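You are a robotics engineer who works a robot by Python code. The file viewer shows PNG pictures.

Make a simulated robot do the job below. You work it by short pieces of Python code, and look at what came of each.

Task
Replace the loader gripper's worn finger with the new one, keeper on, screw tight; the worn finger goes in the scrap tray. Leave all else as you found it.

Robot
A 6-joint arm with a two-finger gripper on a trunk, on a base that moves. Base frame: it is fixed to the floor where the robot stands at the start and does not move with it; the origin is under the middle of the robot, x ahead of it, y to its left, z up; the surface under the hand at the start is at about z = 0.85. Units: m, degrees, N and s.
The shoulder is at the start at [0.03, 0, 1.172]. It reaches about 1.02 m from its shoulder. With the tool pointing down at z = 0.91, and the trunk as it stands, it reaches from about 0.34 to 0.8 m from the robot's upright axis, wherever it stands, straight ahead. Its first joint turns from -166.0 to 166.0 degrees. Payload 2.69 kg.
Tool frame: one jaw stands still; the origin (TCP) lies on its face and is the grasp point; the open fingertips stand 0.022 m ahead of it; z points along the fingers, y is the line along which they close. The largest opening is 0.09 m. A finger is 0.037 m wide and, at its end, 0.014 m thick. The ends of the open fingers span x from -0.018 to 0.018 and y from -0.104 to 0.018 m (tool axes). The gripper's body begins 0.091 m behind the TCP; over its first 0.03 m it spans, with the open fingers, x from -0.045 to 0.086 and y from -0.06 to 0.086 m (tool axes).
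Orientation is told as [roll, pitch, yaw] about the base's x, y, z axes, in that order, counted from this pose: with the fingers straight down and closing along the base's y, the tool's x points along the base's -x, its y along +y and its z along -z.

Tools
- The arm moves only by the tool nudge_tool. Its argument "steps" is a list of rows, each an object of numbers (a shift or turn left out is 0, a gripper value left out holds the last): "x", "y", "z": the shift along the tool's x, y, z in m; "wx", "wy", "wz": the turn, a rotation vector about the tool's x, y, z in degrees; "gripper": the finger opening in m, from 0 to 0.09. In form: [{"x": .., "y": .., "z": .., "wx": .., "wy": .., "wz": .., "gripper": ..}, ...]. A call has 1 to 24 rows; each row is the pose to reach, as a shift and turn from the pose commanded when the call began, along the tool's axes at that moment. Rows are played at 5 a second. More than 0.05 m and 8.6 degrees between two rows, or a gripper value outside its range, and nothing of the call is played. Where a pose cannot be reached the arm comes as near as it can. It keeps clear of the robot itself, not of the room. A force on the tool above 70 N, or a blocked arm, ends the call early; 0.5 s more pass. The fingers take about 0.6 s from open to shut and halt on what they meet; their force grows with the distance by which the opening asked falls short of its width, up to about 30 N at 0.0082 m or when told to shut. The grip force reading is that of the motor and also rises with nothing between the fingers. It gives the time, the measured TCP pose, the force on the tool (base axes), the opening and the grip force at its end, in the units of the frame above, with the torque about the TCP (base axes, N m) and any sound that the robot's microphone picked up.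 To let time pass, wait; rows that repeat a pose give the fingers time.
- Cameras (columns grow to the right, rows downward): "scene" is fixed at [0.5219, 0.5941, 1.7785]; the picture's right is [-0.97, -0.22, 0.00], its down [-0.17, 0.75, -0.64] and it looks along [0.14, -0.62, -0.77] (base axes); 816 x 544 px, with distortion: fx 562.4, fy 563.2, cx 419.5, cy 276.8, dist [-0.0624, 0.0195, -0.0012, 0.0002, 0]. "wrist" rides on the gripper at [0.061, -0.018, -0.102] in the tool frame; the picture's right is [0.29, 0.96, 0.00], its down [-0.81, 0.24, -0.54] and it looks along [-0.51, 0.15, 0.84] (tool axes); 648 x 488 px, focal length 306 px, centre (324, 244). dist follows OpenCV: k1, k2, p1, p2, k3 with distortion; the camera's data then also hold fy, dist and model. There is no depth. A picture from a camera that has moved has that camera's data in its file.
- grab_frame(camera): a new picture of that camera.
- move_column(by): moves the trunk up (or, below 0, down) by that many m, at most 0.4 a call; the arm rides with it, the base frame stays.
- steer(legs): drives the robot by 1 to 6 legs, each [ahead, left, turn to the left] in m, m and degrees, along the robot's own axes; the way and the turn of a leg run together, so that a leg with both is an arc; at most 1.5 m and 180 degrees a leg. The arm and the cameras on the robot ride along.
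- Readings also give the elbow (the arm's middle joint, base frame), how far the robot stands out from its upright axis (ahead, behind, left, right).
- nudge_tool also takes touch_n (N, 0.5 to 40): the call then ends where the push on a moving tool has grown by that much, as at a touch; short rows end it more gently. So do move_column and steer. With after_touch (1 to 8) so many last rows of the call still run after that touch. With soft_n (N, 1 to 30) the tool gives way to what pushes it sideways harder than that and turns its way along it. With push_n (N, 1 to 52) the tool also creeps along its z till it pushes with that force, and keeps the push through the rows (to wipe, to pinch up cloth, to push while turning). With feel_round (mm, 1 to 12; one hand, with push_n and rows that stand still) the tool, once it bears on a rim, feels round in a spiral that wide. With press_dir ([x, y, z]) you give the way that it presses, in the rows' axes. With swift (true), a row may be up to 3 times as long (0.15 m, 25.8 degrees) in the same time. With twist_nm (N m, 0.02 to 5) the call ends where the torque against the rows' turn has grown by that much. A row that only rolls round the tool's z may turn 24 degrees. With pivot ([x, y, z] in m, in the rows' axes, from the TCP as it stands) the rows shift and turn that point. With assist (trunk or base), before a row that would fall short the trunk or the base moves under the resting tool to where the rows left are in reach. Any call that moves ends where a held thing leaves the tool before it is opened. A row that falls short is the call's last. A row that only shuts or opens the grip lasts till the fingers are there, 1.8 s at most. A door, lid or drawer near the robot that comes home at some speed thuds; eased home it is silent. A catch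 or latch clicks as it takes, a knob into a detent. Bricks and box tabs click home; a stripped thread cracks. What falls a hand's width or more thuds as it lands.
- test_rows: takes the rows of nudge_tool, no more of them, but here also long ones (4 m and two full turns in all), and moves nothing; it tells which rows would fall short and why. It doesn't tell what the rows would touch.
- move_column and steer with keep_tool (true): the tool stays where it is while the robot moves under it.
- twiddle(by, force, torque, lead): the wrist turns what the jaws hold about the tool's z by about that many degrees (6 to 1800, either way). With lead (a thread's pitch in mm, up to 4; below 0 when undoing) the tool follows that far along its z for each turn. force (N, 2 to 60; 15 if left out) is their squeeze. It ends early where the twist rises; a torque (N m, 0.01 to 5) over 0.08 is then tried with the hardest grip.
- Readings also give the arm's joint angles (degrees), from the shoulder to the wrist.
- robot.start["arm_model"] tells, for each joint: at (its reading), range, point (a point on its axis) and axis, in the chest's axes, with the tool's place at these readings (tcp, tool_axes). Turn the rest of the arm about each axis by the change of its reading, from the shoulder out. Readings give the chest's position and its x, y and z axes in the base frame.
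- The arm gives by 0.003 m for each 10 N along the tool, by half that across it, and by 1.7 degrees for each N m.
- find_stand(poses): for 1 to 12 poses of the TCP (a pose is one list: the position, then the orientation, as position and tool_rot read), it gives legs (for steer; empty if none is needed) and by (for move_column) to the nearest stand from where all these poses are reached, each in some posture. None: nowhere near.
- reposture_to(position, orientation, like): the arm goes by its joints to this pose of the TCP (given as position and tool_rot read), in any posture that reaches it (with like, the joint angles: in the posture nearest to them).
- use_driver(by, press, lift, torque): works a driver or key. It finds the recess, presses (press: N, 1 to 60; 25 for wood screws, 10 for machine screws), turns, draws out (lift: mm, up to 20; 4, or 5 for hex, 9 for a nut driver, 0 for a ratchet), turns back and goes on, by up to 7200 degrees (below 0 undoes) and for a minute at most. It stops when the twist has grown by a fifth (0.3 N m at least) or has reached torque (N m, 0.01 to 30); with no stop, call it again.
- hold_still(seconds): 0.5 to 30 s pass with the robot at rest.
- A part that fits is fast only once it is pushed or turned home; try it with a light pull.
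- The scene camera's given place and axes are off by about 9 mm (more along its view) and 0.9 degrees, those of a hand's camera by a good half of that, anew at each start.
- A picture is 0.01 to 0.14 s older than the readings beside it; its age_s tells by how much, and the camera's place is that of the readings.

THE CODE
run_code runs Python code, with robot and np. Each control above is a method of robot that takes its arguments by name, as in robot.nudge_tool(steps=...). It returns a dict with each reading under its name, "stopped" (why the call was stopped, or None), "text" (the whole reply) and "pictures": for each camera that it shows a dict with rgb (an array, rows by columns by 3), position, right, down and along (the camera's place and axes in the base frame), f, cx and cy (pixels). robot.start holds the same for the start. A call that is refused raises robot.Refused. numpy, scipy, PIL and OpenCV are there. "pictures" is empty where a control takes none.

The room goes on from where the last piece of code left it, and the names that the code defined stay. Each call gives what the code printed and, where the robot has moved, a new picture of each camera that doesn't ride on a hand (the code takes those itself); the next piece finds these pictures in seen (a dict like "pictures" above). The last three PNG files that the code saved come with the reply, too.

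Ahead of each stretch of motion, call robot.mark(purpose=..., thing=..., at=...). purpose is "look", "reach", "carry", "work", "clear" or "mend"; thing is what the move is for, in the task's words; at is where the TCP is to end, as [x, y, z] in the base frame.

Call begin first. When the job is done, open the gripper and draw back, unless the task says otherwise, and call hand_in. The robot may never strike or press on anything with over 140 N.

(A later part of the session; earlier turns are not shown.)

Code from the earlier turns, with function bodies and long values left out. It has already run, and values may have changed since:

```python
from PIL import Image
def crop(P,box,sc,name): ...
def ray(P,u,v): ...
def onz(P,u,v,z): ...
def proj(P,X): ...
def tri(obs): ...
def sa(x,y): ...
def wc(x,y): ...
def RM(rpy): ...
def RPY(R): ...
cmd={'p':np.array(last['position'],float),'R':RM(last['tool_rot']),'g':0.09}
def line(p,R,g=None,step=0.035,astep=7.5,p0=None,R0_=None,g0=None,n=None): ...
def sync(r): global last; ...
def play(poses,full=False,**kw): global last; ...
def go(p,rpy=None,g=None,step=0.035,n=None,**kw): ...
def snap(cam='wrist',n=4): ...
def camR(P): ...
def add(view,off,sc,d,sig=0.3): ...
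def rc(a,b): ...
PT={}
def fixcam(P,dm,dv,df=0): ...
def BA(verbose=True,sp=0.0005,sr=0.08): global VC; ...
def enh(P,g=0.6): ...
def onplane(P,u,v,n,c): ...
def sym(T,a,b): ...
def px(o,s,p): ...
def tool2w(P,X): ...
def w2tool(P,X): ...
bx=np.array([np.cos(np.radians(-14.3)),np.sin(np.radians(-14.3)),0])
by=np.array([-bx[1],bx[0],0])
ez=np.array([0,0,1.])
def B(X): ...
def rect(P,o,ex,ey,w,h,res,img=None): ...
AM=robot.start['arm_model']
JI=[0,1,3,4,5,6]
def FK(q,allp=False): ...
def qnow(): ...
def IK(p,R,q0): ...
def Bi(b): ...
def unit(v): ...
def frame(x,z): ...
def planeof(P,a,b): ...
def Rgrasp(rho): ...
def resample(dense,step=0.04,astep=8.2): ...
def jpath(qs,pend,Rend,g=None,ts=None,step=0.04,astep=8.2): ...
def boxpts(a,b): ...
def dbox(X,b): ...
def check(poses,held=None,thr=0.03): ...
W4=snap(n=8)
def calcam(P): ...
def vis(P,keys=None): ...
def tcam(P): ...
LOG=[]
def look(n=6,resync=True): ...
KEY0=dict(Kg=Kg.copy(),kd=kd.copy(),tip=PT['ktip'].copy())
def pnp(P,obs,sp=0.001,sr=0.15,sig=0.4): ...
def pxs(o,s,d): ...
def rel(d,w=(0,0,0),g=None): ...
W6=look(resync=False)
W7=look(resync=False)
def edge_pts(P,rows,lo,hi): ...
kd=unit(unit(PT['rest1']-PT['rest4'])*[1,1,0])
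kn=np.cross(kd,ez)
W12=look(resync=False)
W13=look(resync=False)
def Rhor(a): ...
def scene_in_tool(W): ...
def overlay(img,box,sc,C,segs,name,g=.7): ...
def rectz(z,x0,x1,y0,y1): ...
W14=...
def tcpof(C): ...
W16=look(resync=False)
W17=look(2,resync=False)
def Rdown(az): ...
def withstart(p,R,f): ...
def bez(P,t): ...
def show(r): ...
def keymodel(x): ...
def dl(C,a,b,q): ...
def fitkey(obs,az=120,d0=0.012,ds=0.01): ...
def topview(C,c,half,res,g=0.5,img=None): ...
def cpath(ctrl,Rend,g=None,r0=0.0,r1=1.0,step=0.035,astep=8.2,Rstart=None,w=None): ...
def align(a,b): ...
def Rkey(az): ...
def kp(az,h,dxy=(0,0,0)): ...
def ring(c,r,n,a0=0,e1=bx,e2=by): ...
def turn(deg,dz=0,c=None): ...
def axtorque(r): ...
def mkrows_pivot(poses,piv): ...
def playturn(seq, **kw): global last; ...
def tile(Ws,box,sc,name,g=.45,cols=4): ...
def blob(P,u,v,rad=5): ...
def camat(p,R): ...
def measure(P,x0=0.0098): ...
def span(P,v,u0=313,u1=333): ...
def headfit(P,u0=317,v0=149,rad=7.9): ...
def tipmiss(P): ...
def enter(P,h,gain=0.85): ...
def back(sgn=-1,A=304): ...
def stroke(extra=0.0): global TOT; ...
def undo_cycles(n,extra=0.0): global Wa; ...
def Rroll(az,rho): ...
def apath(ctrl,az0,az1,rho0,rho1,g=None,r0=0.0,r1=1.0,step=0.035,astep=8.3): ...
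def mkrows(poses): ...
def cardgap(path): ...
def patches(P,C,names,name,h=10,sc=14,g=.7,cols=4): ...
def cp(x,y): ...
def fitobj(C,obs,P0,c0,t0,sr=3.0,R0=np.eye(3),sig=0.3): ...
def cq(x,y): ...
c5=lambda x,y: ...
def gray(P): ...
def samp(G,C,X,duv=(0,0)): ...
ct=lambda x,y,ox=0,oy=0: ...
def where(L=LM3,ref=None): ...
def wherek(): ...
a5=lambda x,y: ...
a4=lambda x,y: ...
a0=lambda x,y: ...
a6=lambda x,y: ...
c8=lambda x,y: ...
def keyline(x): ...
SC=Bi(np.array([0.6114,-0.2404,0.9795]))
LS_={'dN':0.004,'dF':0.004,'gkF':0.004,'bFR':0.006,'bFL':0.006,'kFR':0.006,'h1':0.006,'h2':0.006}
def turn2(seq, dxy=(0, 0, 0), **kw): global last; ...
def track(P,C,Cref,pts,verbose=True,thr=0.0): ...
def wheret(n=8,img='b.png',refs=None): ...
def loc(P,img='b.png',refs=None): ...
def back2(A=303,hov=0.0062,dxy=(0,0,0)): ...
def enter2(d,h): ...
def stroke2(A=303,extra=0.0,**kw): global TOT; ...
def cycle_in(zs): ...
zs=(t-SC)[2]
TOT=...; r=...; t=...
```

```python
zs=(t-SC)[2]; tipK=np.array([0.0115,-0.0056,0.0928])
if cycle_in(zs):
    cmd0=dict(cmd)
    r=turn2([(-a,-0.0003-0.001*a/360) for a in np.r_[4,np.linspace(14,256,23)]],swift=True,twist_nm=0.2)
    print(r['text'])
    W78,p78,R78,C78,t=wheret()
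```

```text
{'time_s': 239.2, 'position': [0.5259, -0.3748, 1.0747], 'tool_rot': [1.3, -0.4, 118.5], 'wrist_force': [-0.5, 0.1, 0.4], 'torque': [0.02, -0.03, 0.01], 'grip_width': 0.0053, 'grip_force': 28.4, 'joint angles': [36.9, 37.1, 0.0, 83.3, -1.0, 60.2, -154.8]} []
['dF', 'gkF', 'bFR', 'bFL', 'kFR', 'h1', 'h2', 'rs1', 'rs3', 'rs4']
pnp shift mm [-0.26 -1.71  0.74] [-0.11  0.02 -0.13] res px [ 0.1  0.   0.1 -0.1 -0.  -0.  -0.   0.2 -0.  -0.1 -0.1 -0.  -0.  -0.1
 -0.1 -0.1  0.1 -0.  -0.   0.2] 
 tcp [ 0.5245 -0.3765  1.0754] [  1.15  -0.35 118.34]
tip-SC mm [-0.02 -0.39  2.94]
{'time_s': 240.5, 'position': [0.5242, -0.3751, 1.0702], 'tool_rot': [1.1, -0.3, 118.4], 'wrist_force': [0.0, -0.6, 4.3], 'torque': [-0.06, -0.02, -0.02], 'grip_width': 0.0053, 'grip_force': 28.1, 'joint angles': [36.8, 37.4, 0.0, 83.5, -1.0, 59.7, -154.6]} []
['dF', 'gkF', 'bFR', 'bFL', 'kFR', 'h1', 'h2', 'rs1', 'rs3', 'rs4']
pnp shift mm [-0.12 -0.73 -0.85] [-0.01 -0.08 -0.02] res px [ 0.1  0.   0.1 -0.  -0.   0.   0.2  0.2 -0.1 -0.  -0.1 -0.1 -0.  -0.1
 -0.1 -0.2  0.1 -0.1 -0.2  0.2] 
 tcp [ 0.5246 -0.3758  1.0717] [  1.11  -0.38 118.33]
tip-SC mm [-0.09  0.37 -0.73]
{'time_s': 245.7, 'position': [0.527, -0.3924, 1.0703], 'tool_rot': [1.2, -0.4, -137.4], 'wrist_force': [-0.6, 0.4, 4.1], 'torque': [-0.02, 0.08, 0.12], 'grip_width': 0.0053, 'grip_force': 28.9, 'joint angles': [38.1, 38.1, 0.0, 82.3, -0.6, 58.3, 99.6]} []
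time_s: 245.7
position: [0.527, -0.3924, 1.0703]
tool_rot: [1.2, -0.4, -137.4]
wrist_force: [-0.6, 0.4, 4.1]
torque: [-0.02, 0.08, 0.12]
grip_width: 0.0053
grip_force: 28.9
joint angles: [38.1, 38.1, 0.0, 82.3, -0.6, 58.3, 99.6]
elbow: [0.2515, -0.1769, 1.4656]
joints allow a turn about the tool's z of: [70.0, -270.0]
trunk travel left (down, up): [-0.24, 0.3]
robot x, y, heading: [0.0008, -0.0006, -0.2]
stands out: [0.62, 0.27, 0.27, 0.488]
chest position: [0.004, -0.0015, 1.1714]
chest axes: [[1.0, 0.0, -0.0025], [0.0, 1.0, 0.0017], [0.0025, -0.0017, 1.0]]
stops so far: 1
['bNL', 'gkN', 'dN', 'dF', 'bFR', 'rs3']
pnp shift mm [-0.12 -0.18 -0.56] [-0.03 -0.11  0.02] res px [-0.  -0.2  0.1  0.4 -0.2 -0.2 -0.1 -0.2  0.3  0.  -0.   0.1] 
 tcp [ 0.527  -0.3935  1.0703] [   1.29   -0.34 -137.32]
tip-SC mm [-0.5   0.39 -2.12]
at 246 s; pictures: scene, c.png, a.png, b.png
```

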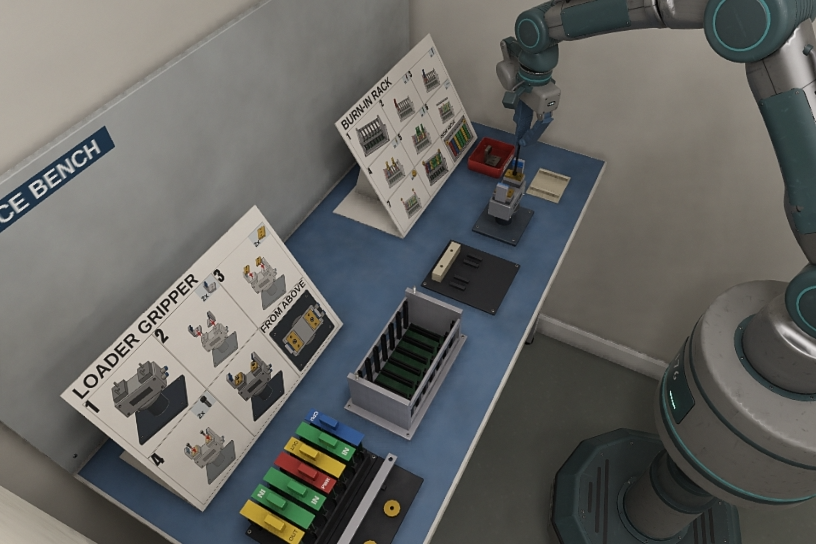

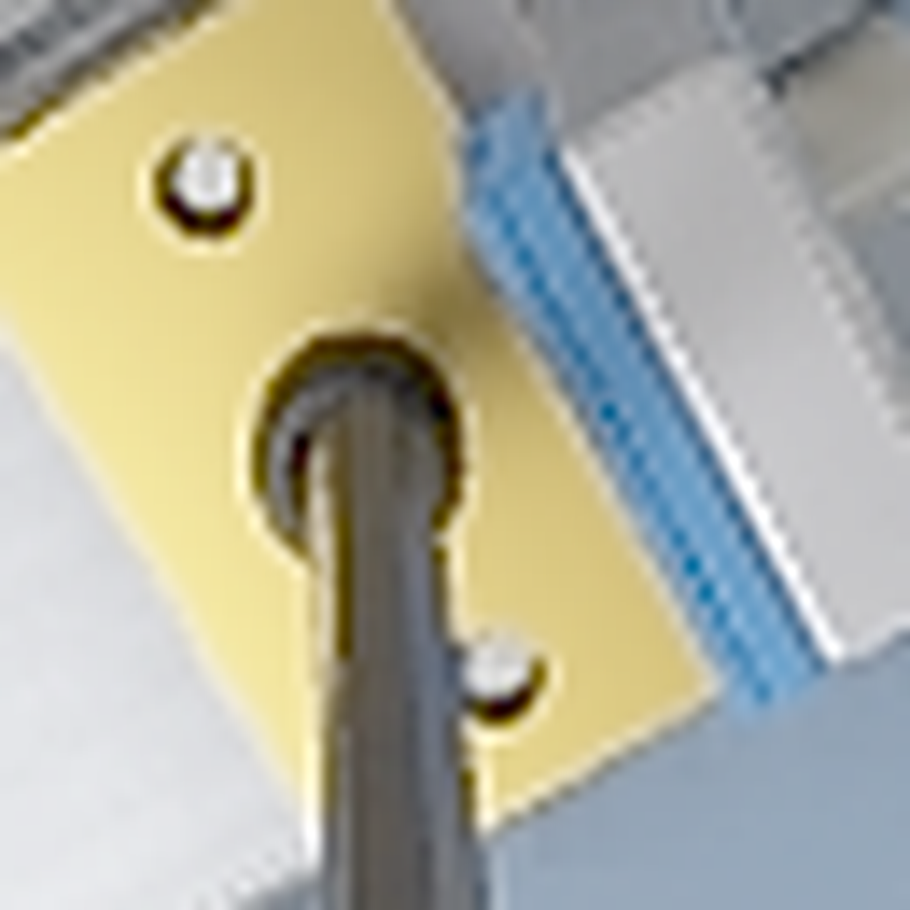

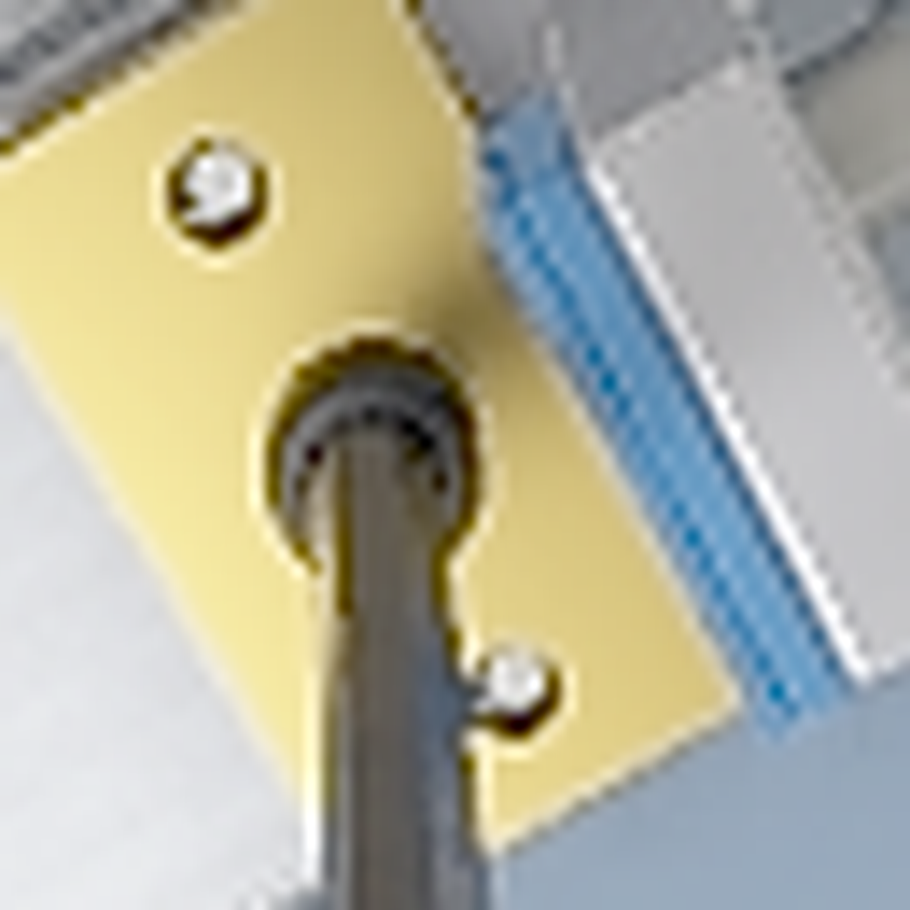

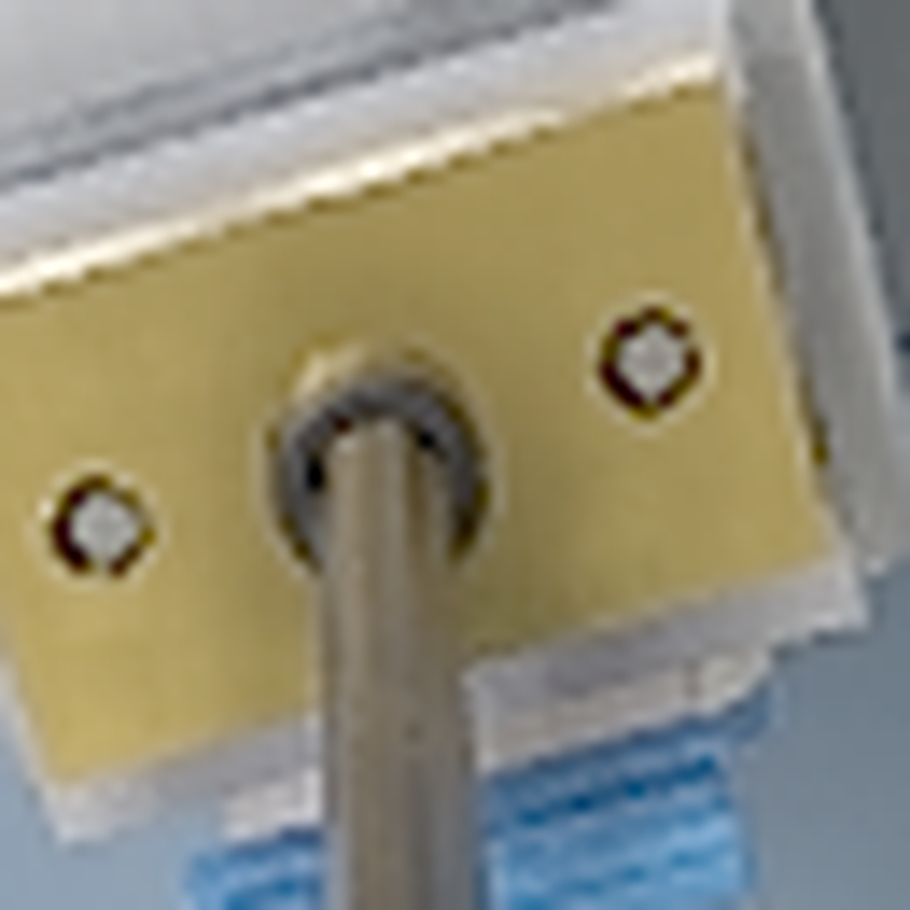

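```python
cmd0=dict(cmd)
r=turn2([(-a,-0.0006) for a in np.arange(2,45,2.0)],twist_nm=0.42)
print(r['text']); print('axial torque',axtorque(r))
W79,p79,R79,C79,t=wheret()
crop(enh(W79['rgb'],.6),(220,80,400,340),4.5,'a.png')
```

```text
{'time_s': 253.5, 'position': [0.5253, -0.3866, 1.0705], 'tool_rot': [1.0, -0.2, -174.4], 'wrist_force': [1.8, 1.1, -0.5], 'torque': [-0.02, 0.05, 0.33], 'grip_width': 0.0056, 'grip_force': 28.5, 'joint angles': [37.8, 37.4, 0.0, 83.4, -1.0, 58.4, 137.0]} ['stopped in row 20: the torque grew by the amount asked; the commanded pose is now the measured one']
time_s: 253.5
position: [0.5253, -0.3866, 1.0705]
tool_rot: [1.0, -0.2, -174.4]
wrist_force: [1.8, 1.1, -0.5]
torque: [-0.02, 0.05, 0.33]
grip_width: 0.0056
grip_force: 28.5
joint angles: [37.8, 37.4, 0.0, 83.4, -1.0, 58.4, 137.0]
elbow: [0.2499, -0.1717, 1.4693]
joints allow a turn about the tool's z of: [30.0, -310.0]
trunk travel left (down, up): [-0.24, 0.3]
robot x, y, heading: [0.0008, -0.0006, -0.2]
stands out: [0.608, 0.27, 0.27, 0.492]
chest position: [0.0046, -0.0016, 1.1714]
chest axes: [[1.0, -0.0001, -0.0031], [0.0001, 1.0, 0.0017], [0.0031, -0.0017, 1.0]]
stops so far: 1
stopped in row 20: the torque grew by the amount asked; the commanded pose is now the measured one
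axial torque 0.32618473814801235
['kNR', 'gkN', 'dN', 'dF', 'gkF', 'bFR', 'bFL', 'rs1', 'rs3']
pnp shift mm [ 0.03 -0.04 -0.4 ] [-0.08  0.13 -0.31] res px [ 0.4  0.4  0.   0.7  0.1 -0.3 -0.1 -0.7  0.1  0.3  0.4 -0.8 -0.3 -0.3
  0.7 -0.6 -1.9  1.6] 
 tcp [ 0.5236 -0.3874  1.0711] [   1.     -0.36 -174.52]
tip-SC mm [ 0.61  1.75 -1.34]
at 253 s; pictures: scene, b.png, a.png
```

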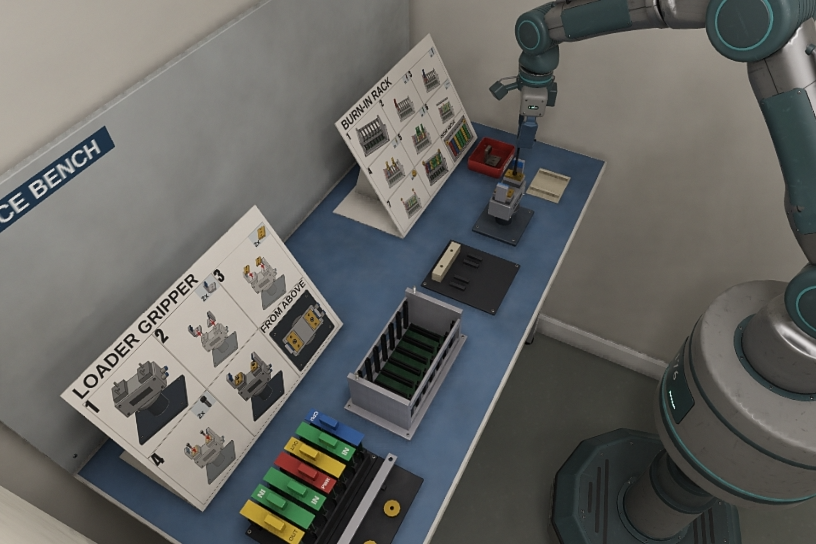

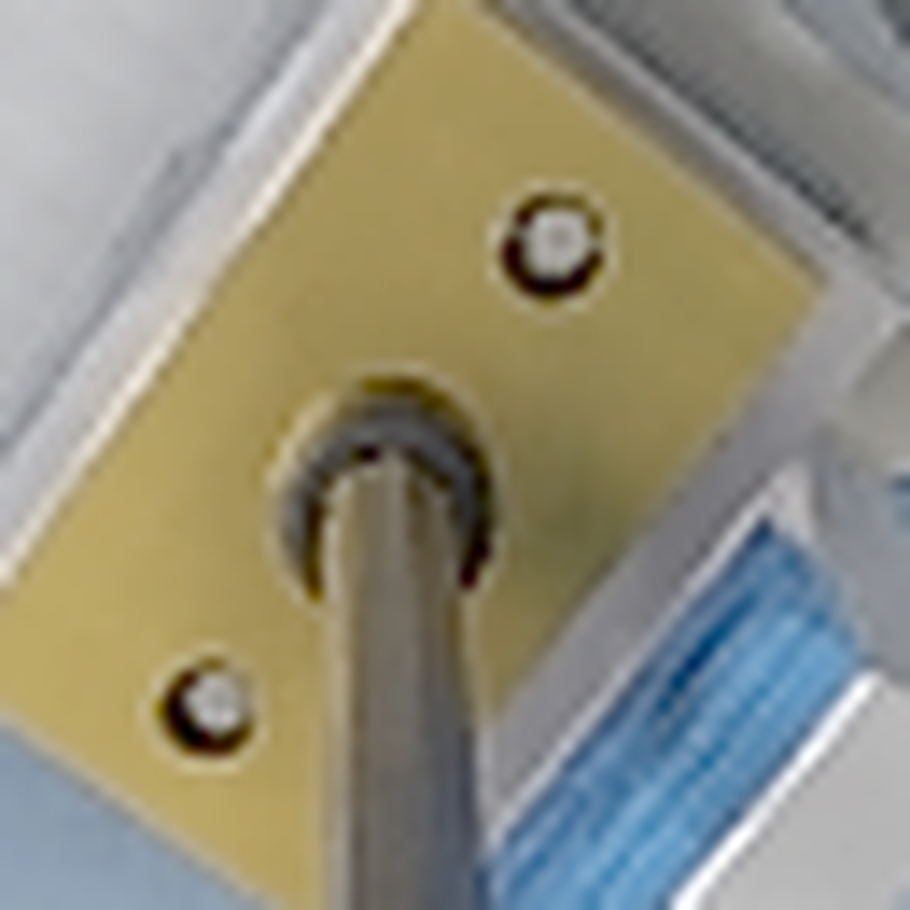

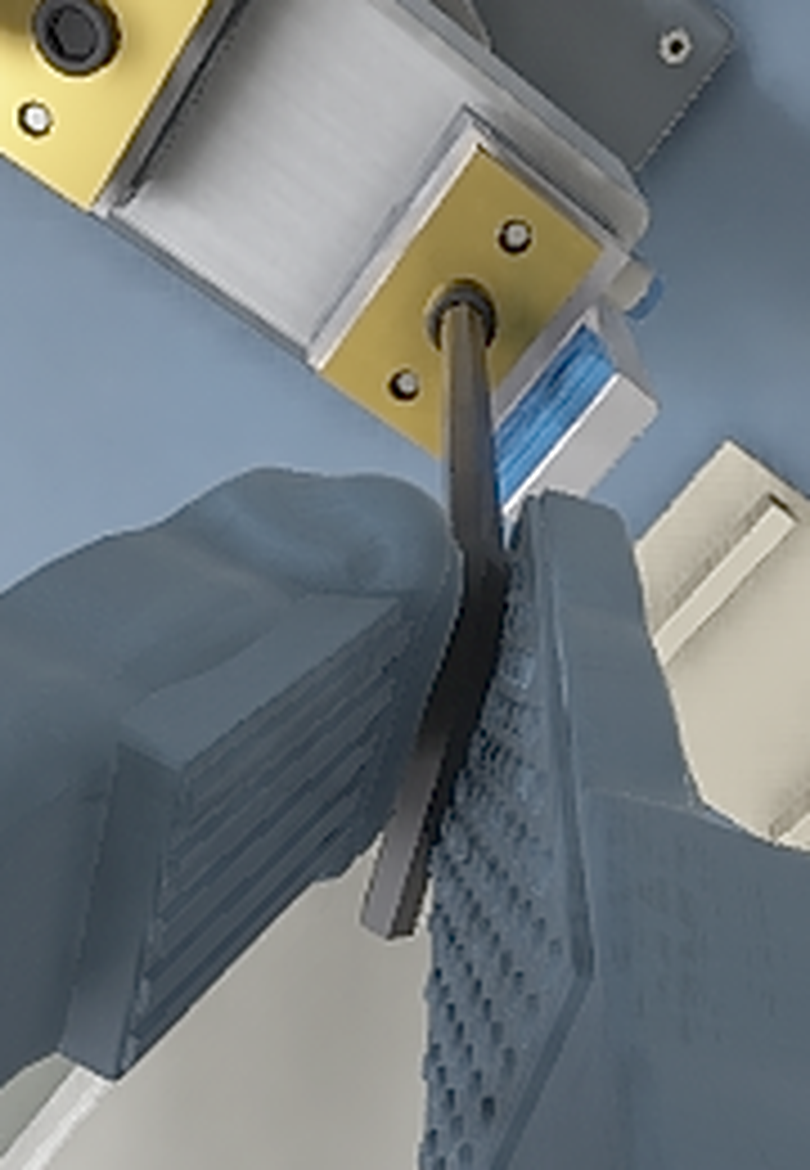

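```python
r=turn2([(-1,-0.0015)]+[(-a,-0.002) for a in np.arange(3,22,2.0)],dxy=np.array([0.0003,0.0002,0]),twist_nm=0.44)
print(r['text']); print('axial torque',axtorque(r))
LS_.pop('rs3',None)
W80,p80,R80,C80,t=wheret()
crop(enh(W80['rgb'],.6),(220,80,400,340),4.5,'a.png')
```

```text
{'time_s': 259.0, 'position': [0.5222, -0.3833, 1.0702], 'tool_rot': [0.8, 0.3, 165.8], 'wrist_force': [2.2, -0.3, 4.2], 'torque': [0.06, -0.11, 0.75], 'grip_width': 0.0066, 'grip_force': 29.1, 'joint angles': [37.7, 37.1, 0.0, 84.0, -0.7, 58.0, 157.0]} []
time_s: 259.0
position: [0.5222, -0.3833, 1.0702]
tool_rot: [0.8, 0.3, 165.8]
wrist_force: [2.2, -0.3, 4.2]
torque: [0.06, -0.11, 0.75]
grip_width: 0.0066
grip_force: 29.1
joint angles: [37.7, 37.1, 0.0, 84.0, -0.7, 58.0, 157.0]
elbow: [0.2498, -0.1651, 1.4699]
joints allow a turn about the tool's z of: [10.0, -330.0]
trunk travel left (down, up): [-0.24, 0.3]
robot x, y, heading: [0.0008, -0.0006, -0.2]
stands out: [0.611, 0.27, 0.27, 0.483]
chest position: [0.0043, -0.0017, 1.1715]
chest axes: [[1.0, 0.0, -0.0029], [0.0, 1.0, 0.0018], [0.0029, -0.0018, 1.0]]
stops so far: 1
axial torque 0.7487250900744172
['kNR', 'kNL', 'gkN', 'dF', 'gkF', 'bFR', 'bFL', 'rs1', 'rs4']
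pnp shift mm [-0.54 -0.13  0.33] [-0.01 -0.01  0.21] res px [ 0.1  0.  -0.  -0.   0.1  0.4 -0.2 -0.2  0.1 -0.   0.2 -0.1 -0.1  0.1
  0.  -0.1 -0.   0. ] 
 tcp [ 0.5227 -0.3844  1.0711] [  0.86   0.28 166.  ]
tip-SC mm [ 2.04  1.26 -1.19]
at 259 s; pictures: scene, b.png, a.png
```

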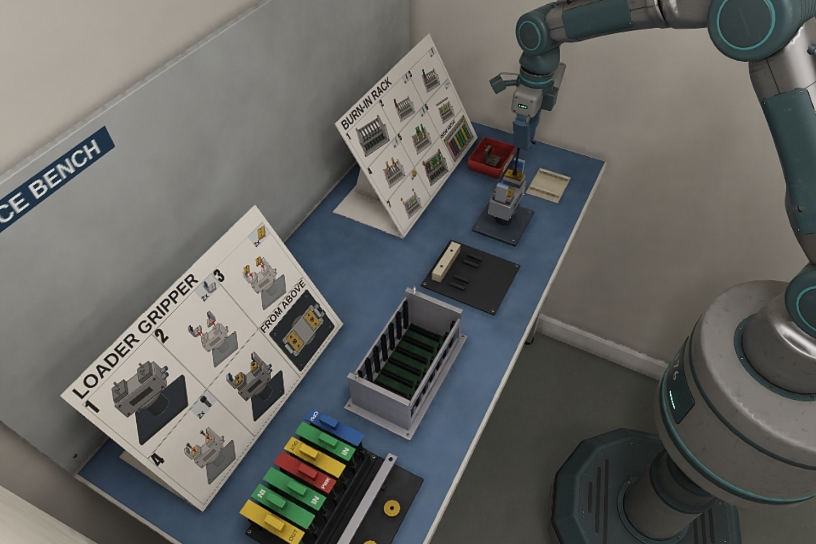

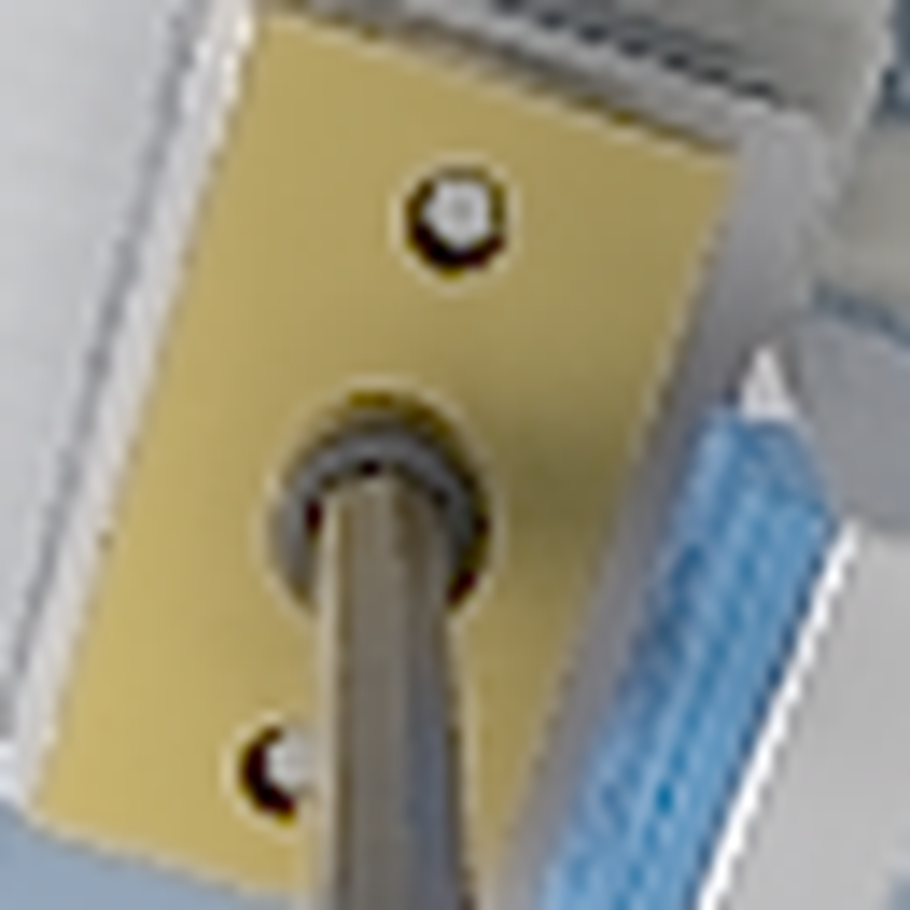

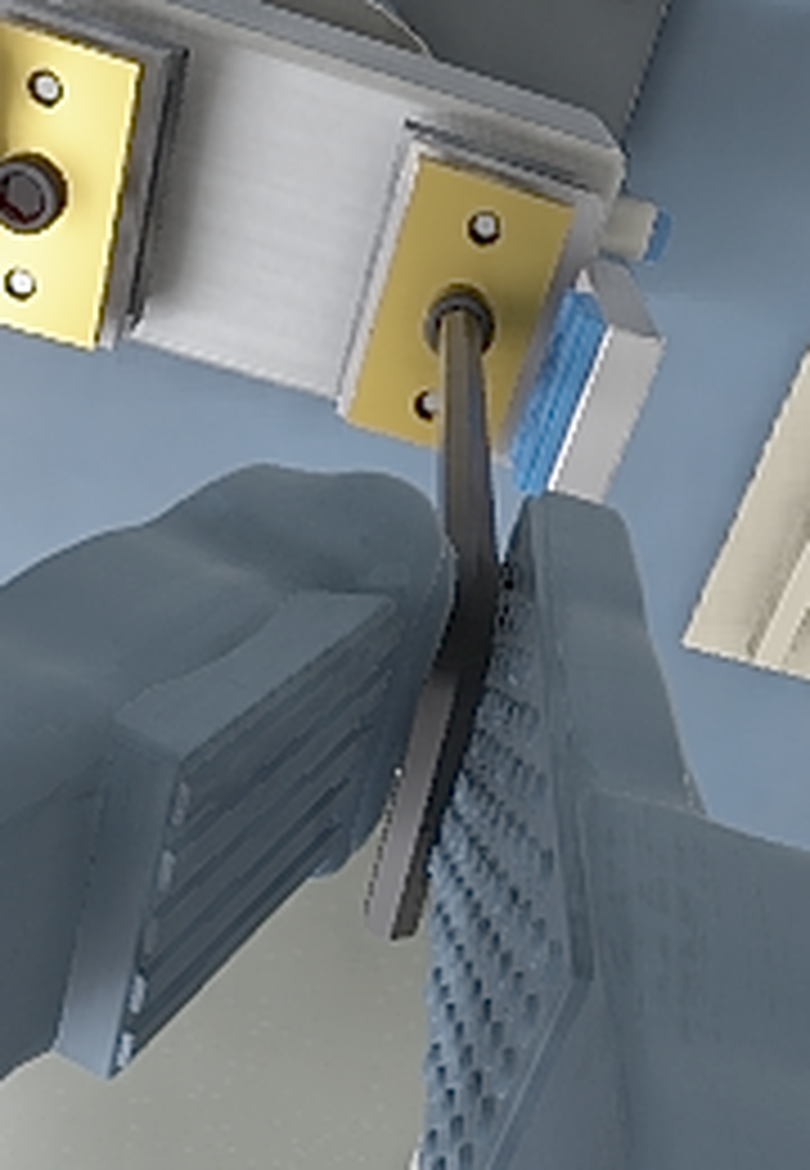

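```python
print('kd',B(kd),'kn',B(kn)); print('KEY0',KEY0)
for n,R in [('hor',Rhor(-22)),('grasp',Rgrasp(26))]: print(n,[B(R[:,i]).round(3) for i in range(3)])
print([ (j['range']) for j in AM['joints']] if 'joints' in AM else AM.keys())
print(len(LOG),[(i,B(P['tcp']).round(3).tolist(),P['rpy'].round(0).tolist()) for i,P in enumerate(LOG)])
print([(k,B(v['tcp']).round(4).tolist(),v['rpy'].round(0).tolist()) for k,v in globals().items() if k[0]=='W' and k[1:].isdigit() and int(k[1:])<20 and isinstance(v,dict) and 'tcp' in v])
```

```text
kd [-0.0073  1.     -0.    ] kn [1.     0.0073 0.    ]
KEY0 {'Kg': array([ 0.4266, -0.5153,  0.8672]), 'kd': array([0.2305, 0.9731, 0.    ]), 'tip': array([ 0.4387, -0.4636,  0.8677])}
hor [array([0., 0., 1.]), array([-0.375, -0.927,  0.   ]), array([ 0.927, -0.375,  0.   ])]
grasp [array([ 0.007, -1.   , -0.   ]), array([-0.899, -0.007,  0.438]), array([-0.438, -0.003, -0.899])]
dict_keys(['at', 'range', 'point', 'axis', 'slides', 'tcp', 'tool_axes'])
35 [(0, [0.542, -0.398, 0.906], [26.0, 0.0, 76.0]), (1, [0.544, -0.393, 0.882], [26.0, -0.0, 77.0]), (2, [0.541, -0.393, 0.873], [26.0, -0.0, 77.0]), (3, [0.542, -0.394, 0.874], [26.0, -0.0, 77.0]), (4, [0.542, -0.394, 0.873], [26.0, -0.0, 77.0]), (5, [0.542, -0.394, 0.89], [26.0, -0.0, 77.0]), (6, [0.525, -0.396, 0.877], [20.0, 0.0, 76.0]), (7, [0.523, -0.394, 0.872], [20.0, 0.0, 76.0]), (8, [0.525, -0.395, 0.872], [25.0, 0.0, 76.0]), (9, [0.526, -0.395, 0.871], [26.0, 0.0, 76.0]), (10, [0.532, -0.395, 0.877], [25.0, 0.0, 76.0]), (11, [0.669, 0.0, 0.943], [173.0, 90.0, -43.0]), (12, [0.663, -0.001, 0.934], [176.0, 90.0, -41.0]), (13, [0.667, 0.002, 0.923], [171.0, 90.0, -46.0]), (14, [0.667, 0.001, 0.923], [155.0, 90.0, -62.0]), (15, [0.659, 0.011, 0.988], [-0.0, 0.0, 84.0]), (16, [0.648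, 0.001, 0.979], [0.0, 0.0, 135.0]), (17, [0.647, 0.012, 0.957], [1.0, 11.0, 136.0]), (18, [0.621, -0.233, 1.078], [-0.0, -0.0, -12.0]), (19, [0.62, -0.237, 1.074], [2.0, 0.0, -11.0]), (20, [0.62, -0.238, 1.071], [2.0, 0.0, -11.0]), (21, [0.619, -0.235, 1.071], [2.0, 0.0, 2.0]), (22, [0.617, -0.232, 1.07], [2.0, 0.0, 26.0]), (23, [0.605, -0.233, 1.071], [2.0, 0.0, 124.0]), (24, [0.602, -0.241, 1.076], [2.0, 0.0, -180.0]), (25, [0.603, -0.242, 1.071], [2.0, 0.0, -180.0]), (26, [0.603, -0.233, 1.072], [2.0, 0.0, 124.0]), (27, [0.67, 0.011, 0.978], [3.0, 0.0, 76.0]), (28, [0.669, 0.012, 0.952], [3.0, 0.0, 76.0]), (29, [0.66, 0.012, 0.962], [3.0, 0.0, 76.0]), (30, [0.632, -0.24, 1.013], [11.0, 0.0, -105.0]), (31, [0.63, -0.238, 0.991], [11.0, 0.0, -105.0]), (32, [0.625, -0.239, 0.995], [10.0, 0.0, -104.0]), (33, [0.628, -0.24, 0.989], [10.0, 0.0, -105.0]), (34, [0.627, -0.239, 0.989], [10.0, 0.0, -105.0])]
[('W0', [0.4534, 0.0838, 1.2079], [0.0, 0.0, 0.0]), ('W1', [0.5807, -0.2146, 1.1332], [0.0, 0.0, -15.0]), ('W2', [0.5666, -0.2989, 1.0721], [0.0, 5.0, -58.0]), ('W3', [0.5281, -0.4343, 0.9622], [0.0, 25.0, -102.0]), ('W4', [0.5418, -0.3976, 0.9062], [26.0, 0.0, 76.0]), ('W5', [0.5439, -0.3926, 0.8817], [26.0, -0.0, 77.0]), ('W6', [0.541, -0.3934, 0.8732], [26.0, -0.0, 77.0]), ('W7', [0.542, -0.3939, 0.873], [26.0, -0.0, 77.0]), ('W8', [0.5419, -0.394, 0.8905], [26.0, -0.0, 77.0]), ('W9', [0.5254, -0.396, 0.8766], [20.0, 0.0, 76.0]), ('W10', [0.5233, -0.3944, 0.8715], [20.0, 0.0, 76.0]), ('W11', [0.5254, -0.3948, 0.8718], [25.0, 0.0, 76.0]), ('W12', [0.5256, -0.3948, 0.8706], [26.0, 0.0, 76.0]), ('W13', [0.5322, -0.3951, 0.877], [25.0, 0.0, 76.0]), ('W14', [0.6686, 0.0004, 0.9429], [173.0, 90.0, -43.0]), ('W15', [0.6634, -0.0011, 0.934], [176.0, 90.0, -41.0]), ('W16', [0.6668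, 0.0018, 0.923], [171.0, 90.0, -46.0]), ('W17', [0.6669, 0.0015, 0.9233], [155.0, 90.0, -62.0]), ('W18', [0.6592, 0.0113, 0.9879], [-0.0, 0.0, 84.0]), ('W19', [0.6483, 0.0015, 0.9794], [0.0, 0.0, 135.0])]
at 259 s; pictures: none, as the robot has not moved
```

```python
tile([W[ 'rgb'] for W in (W4,W6,W7,W12,W13,W14,W16,W17)],(170,90,470,400),1,'tmp.png',g=.7,cols=4)
im=Image.open('tmp.png'); im.resize((im.width*3//2,im.height*3//2),Image.LANCZOS).save('a.png')
tile([W['rgb'] for W in (W13,W14,W16)],(230,130,400,370),3,'b.png',g=.6,cols=3)
Image.fromarray(enh(W16['rgb'],.7)).resize((1296,976),Image.LANCZOS).save('c.png')
print(AM['range'],JI)
```

```text
[[-164.0, 164.0], [-84.0, 118.0], [0.0, 0.0], [2.0, 147.0], [-164.0, 164.0], [-115.0, 115.0], [-172.0, 172.0]] [0, 1, 3, 4, 5, 6]
at 259 s; pictures: a.png, b.png, c.png
```

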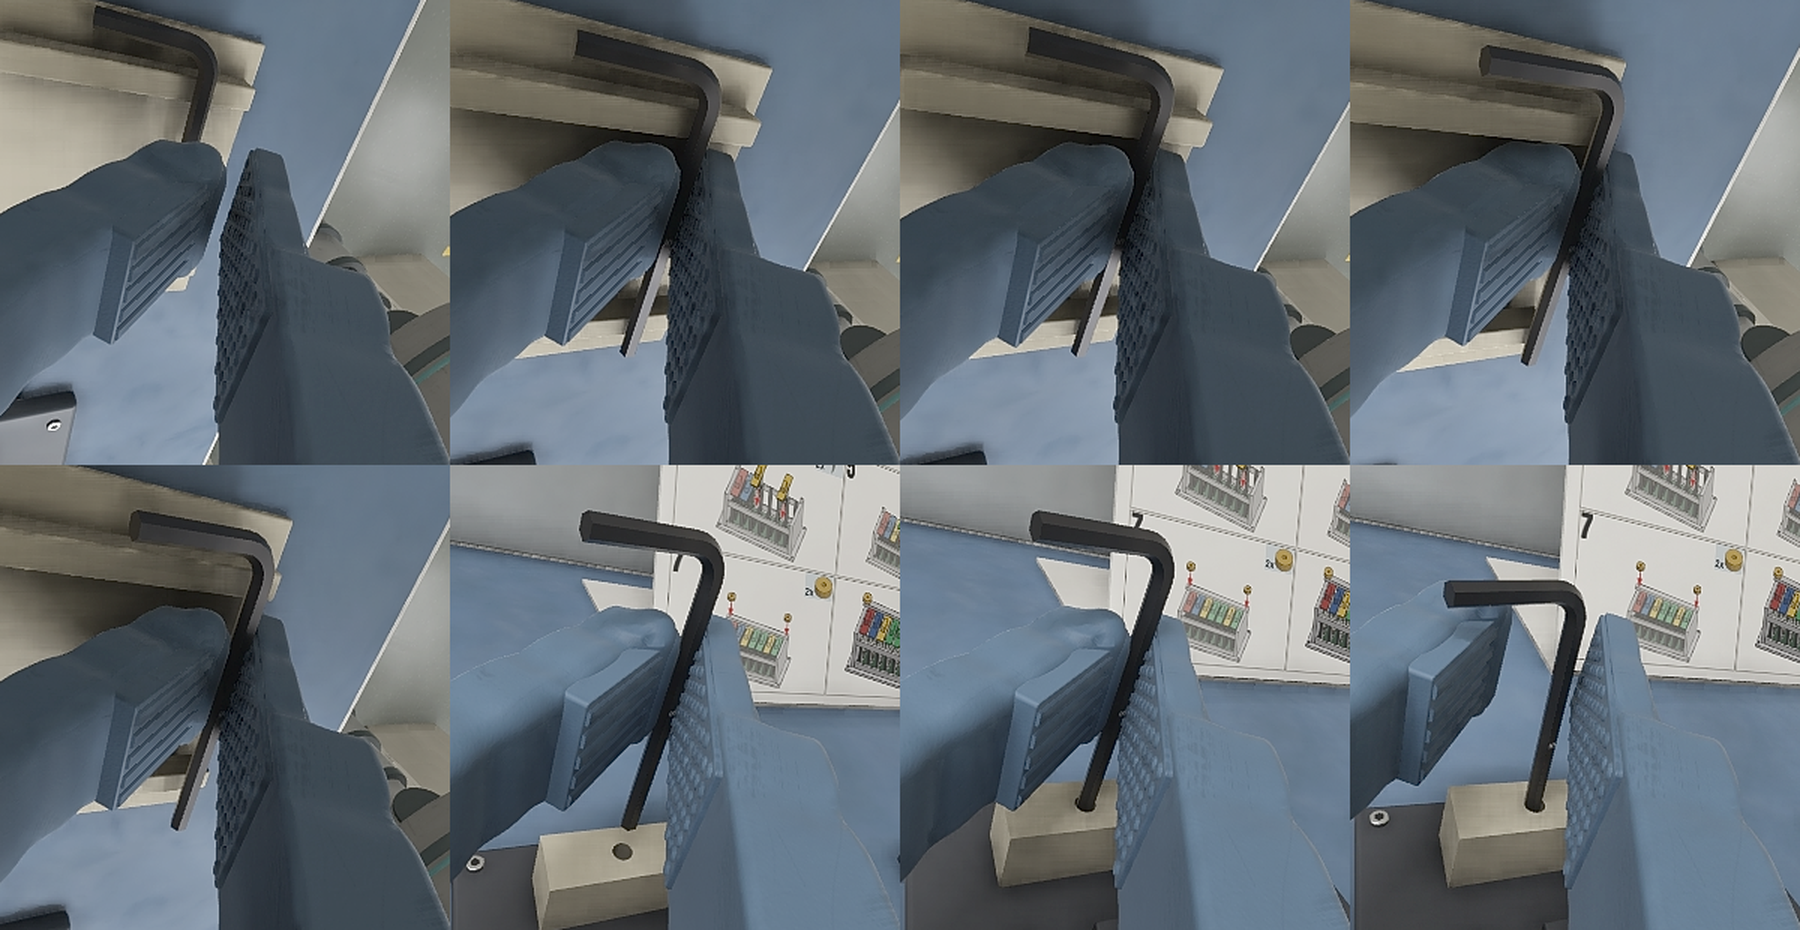

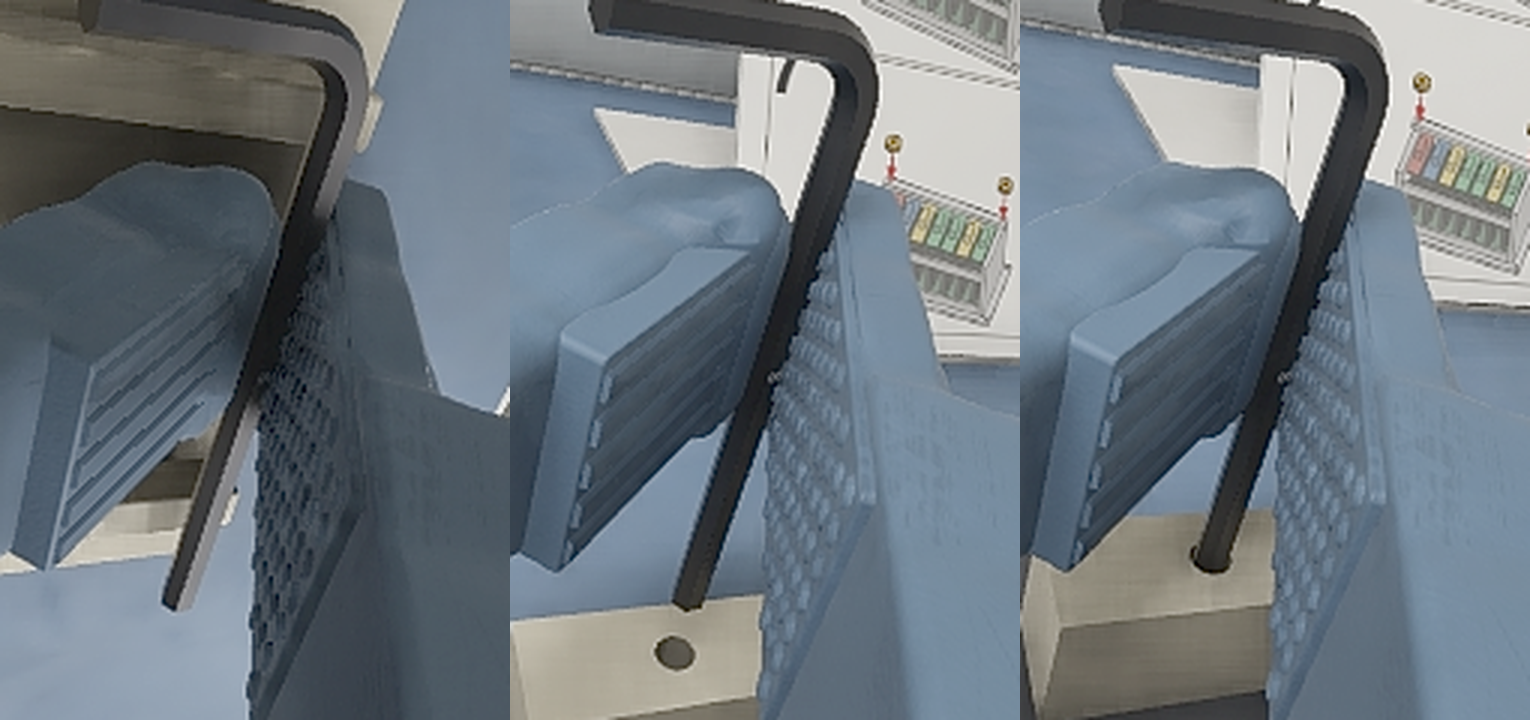

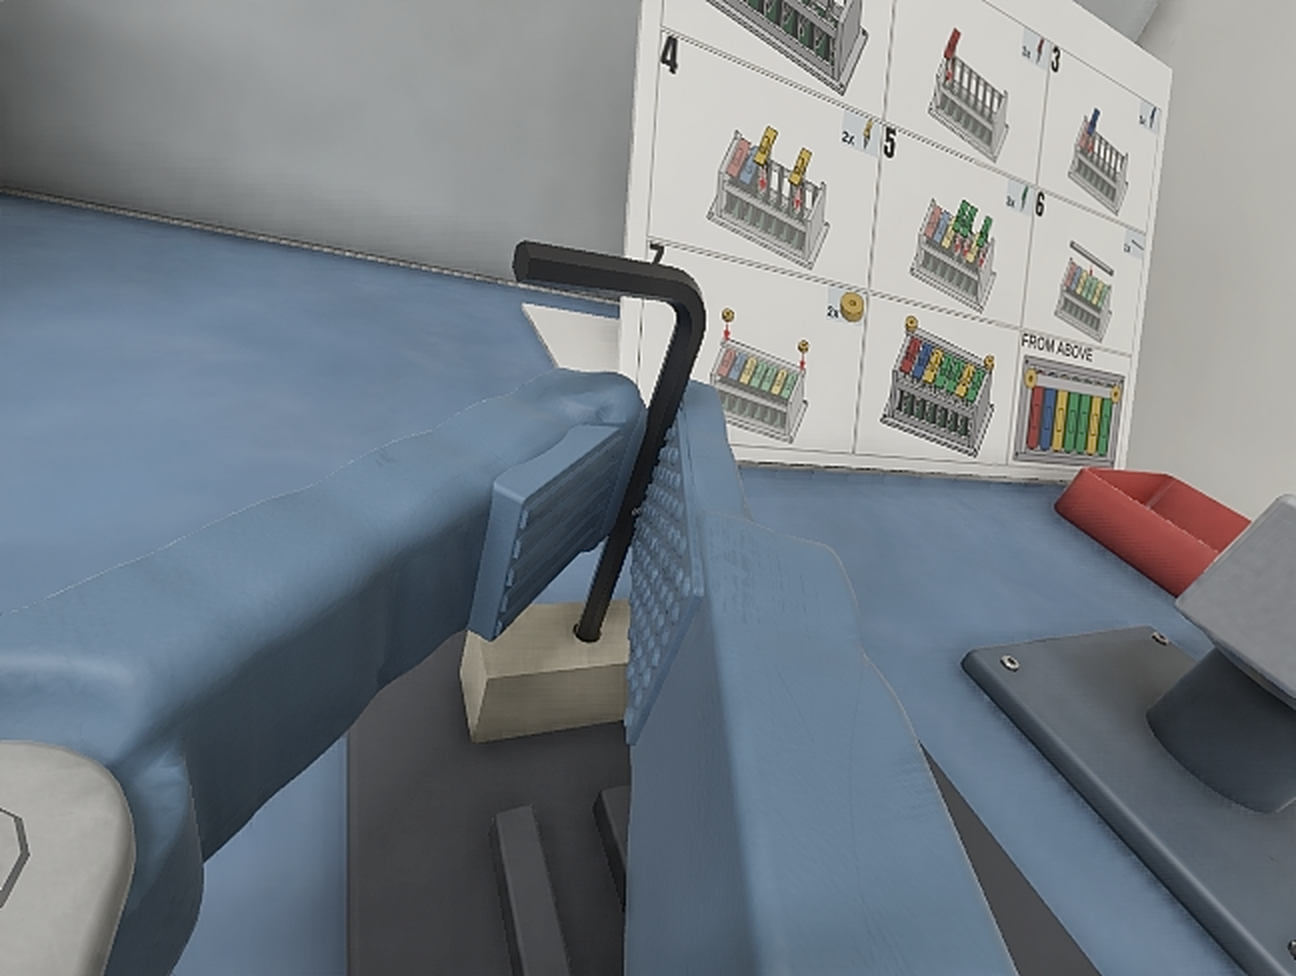

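```python
tipK=np.array([0.0097,-0.0050,0.0928]); kT=unit(tipK-np.array([0.0107,-0.0028,0.0025]))
Rh=Rkey(272); ph=PT['h1']+ez*0.006-Rh@tipK
robot.mark(purpose='carry',thing='hex key',at=[float(v) for v in ph-ez*0.025])
r=turn2([(3,0.0005),(6,0.0013),(6,0.005),(6,0.010)],dxy=-bx*0.0001)
W81,p81,R81,C81,t=wheret()
crop(enh(W81['rgb'],.6),(220,80,400,340),4.5,'a.png')
cmd['p']=p81.copy(); cmd['R']=R81.copy()
az0=np.degrees(np.arctan2(R81[:,0]@by,R81[:,0]@bx)); print(az0)
t0=t; t1=PT['h1']+ez*0.018
ctrl=[t0,t0+ez*0.04+by*0.002,t0+ez*0.08+by*0.03+bx*0.02,t1+ez*0.17-by*0.035,t1+ez*0.06,t1]
dense=[]
for s in np.linspace(0,1,800):
    u=np.clip((s-0.06)/0.85,0,1); R=Rkey(az0+(272-az0)*u); dense.append((bez(ctrl,s)-R@tipK,R))
path=[(p,R,None) for p,R in resample(dense,0.03,17)]+[(ph+ez*0.004,Rh,None),(ph,Rh,None)]
check(path[3:-2],held=[tipK],thr=0.03); print(len(path),cardgap(path))
print([B(p+R@tipK).round(3).tolist() for p,R,_ in path]); print([round(r['wz']) for r in mkrows(path)])
print(robot.test_rows(steps=mkrows(path))['text'])
```

```text
{'time_s': 260.9, 'position': [0.523, -0.3825, 1.0784], 'tool_rot': [0.9, 0.0, 170.6], 'wrist_force': [0.6, 0.2, -1.2], 'torque': [-0.01, 0.03, 0.02], 'grip_width': 0.0054, 'grip_force': 28.7, 'joint angles': [37.6, 36.6, 0.0, 83.5, -0.9, 59.3, 152.4]} []
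['kNR', 'kNL', 'gkN', 'dF', 'gkF', 'bFR', 'bFL', 'rs1', 'rs4']
pnp shift mm [0.1  1.33 0.3 ] [-0.11 -0.05  0.  ] res px [-0.  -0.   0.  -0.1 -0.1  0.3 -0.4 -0.3  0.2 -0.   0.1 -0.1 -0.   0.
  0.1  0.1  0.1  0. ] 
 tcp [ 0.5223 -0.3841  1.0793] [  0.89  -0.06 170.6 ]
tip-SC mm [-1.19  1.54  6.89]
4.897863688828786
15 rows; end q [ 18.  47.  81.  -1.  54. -95.] {('held', 'loader'): (0.027, 0), ('held', 'block'): (0.017, 14)}
20 0.1606751614179831
[[0.612, -0.235, 1.004], [0.614, -0.231, 1.014], [0.617, -0.224, 1.022], [0.621, -0.215, 1.029], [0.626, -0.204, 1.035], [0.631, -0.191, 1.038], [0.636, -0.177, 1.04], [0.642, -0.162, 1.039], [0.647, -0.145, 1.035], [0.653, -0.129, 1.029], [0.657, -0.114, 1.02], [0.661, -0.099, 1.009], [0.665, -0.086, 0.995], [0.668, -0.075, 0.98], [0.669, -0.065, 0.962], [0.671, -0.058, 0.944], [0.671, -0.053, 0.925], [0.672, -0.05, 0.897], [0.672, -0.05, 0.889], [0.672, -0.05, 0.885]]
[-9, -26, -42, -58, -74, -90, -106, -122, -139, -155, -171, -187, -203, -219, -236, -252, -267, -267, -267, -267]
every row is in reach
at 261 s; pictures: scene, b.png, a.png
```

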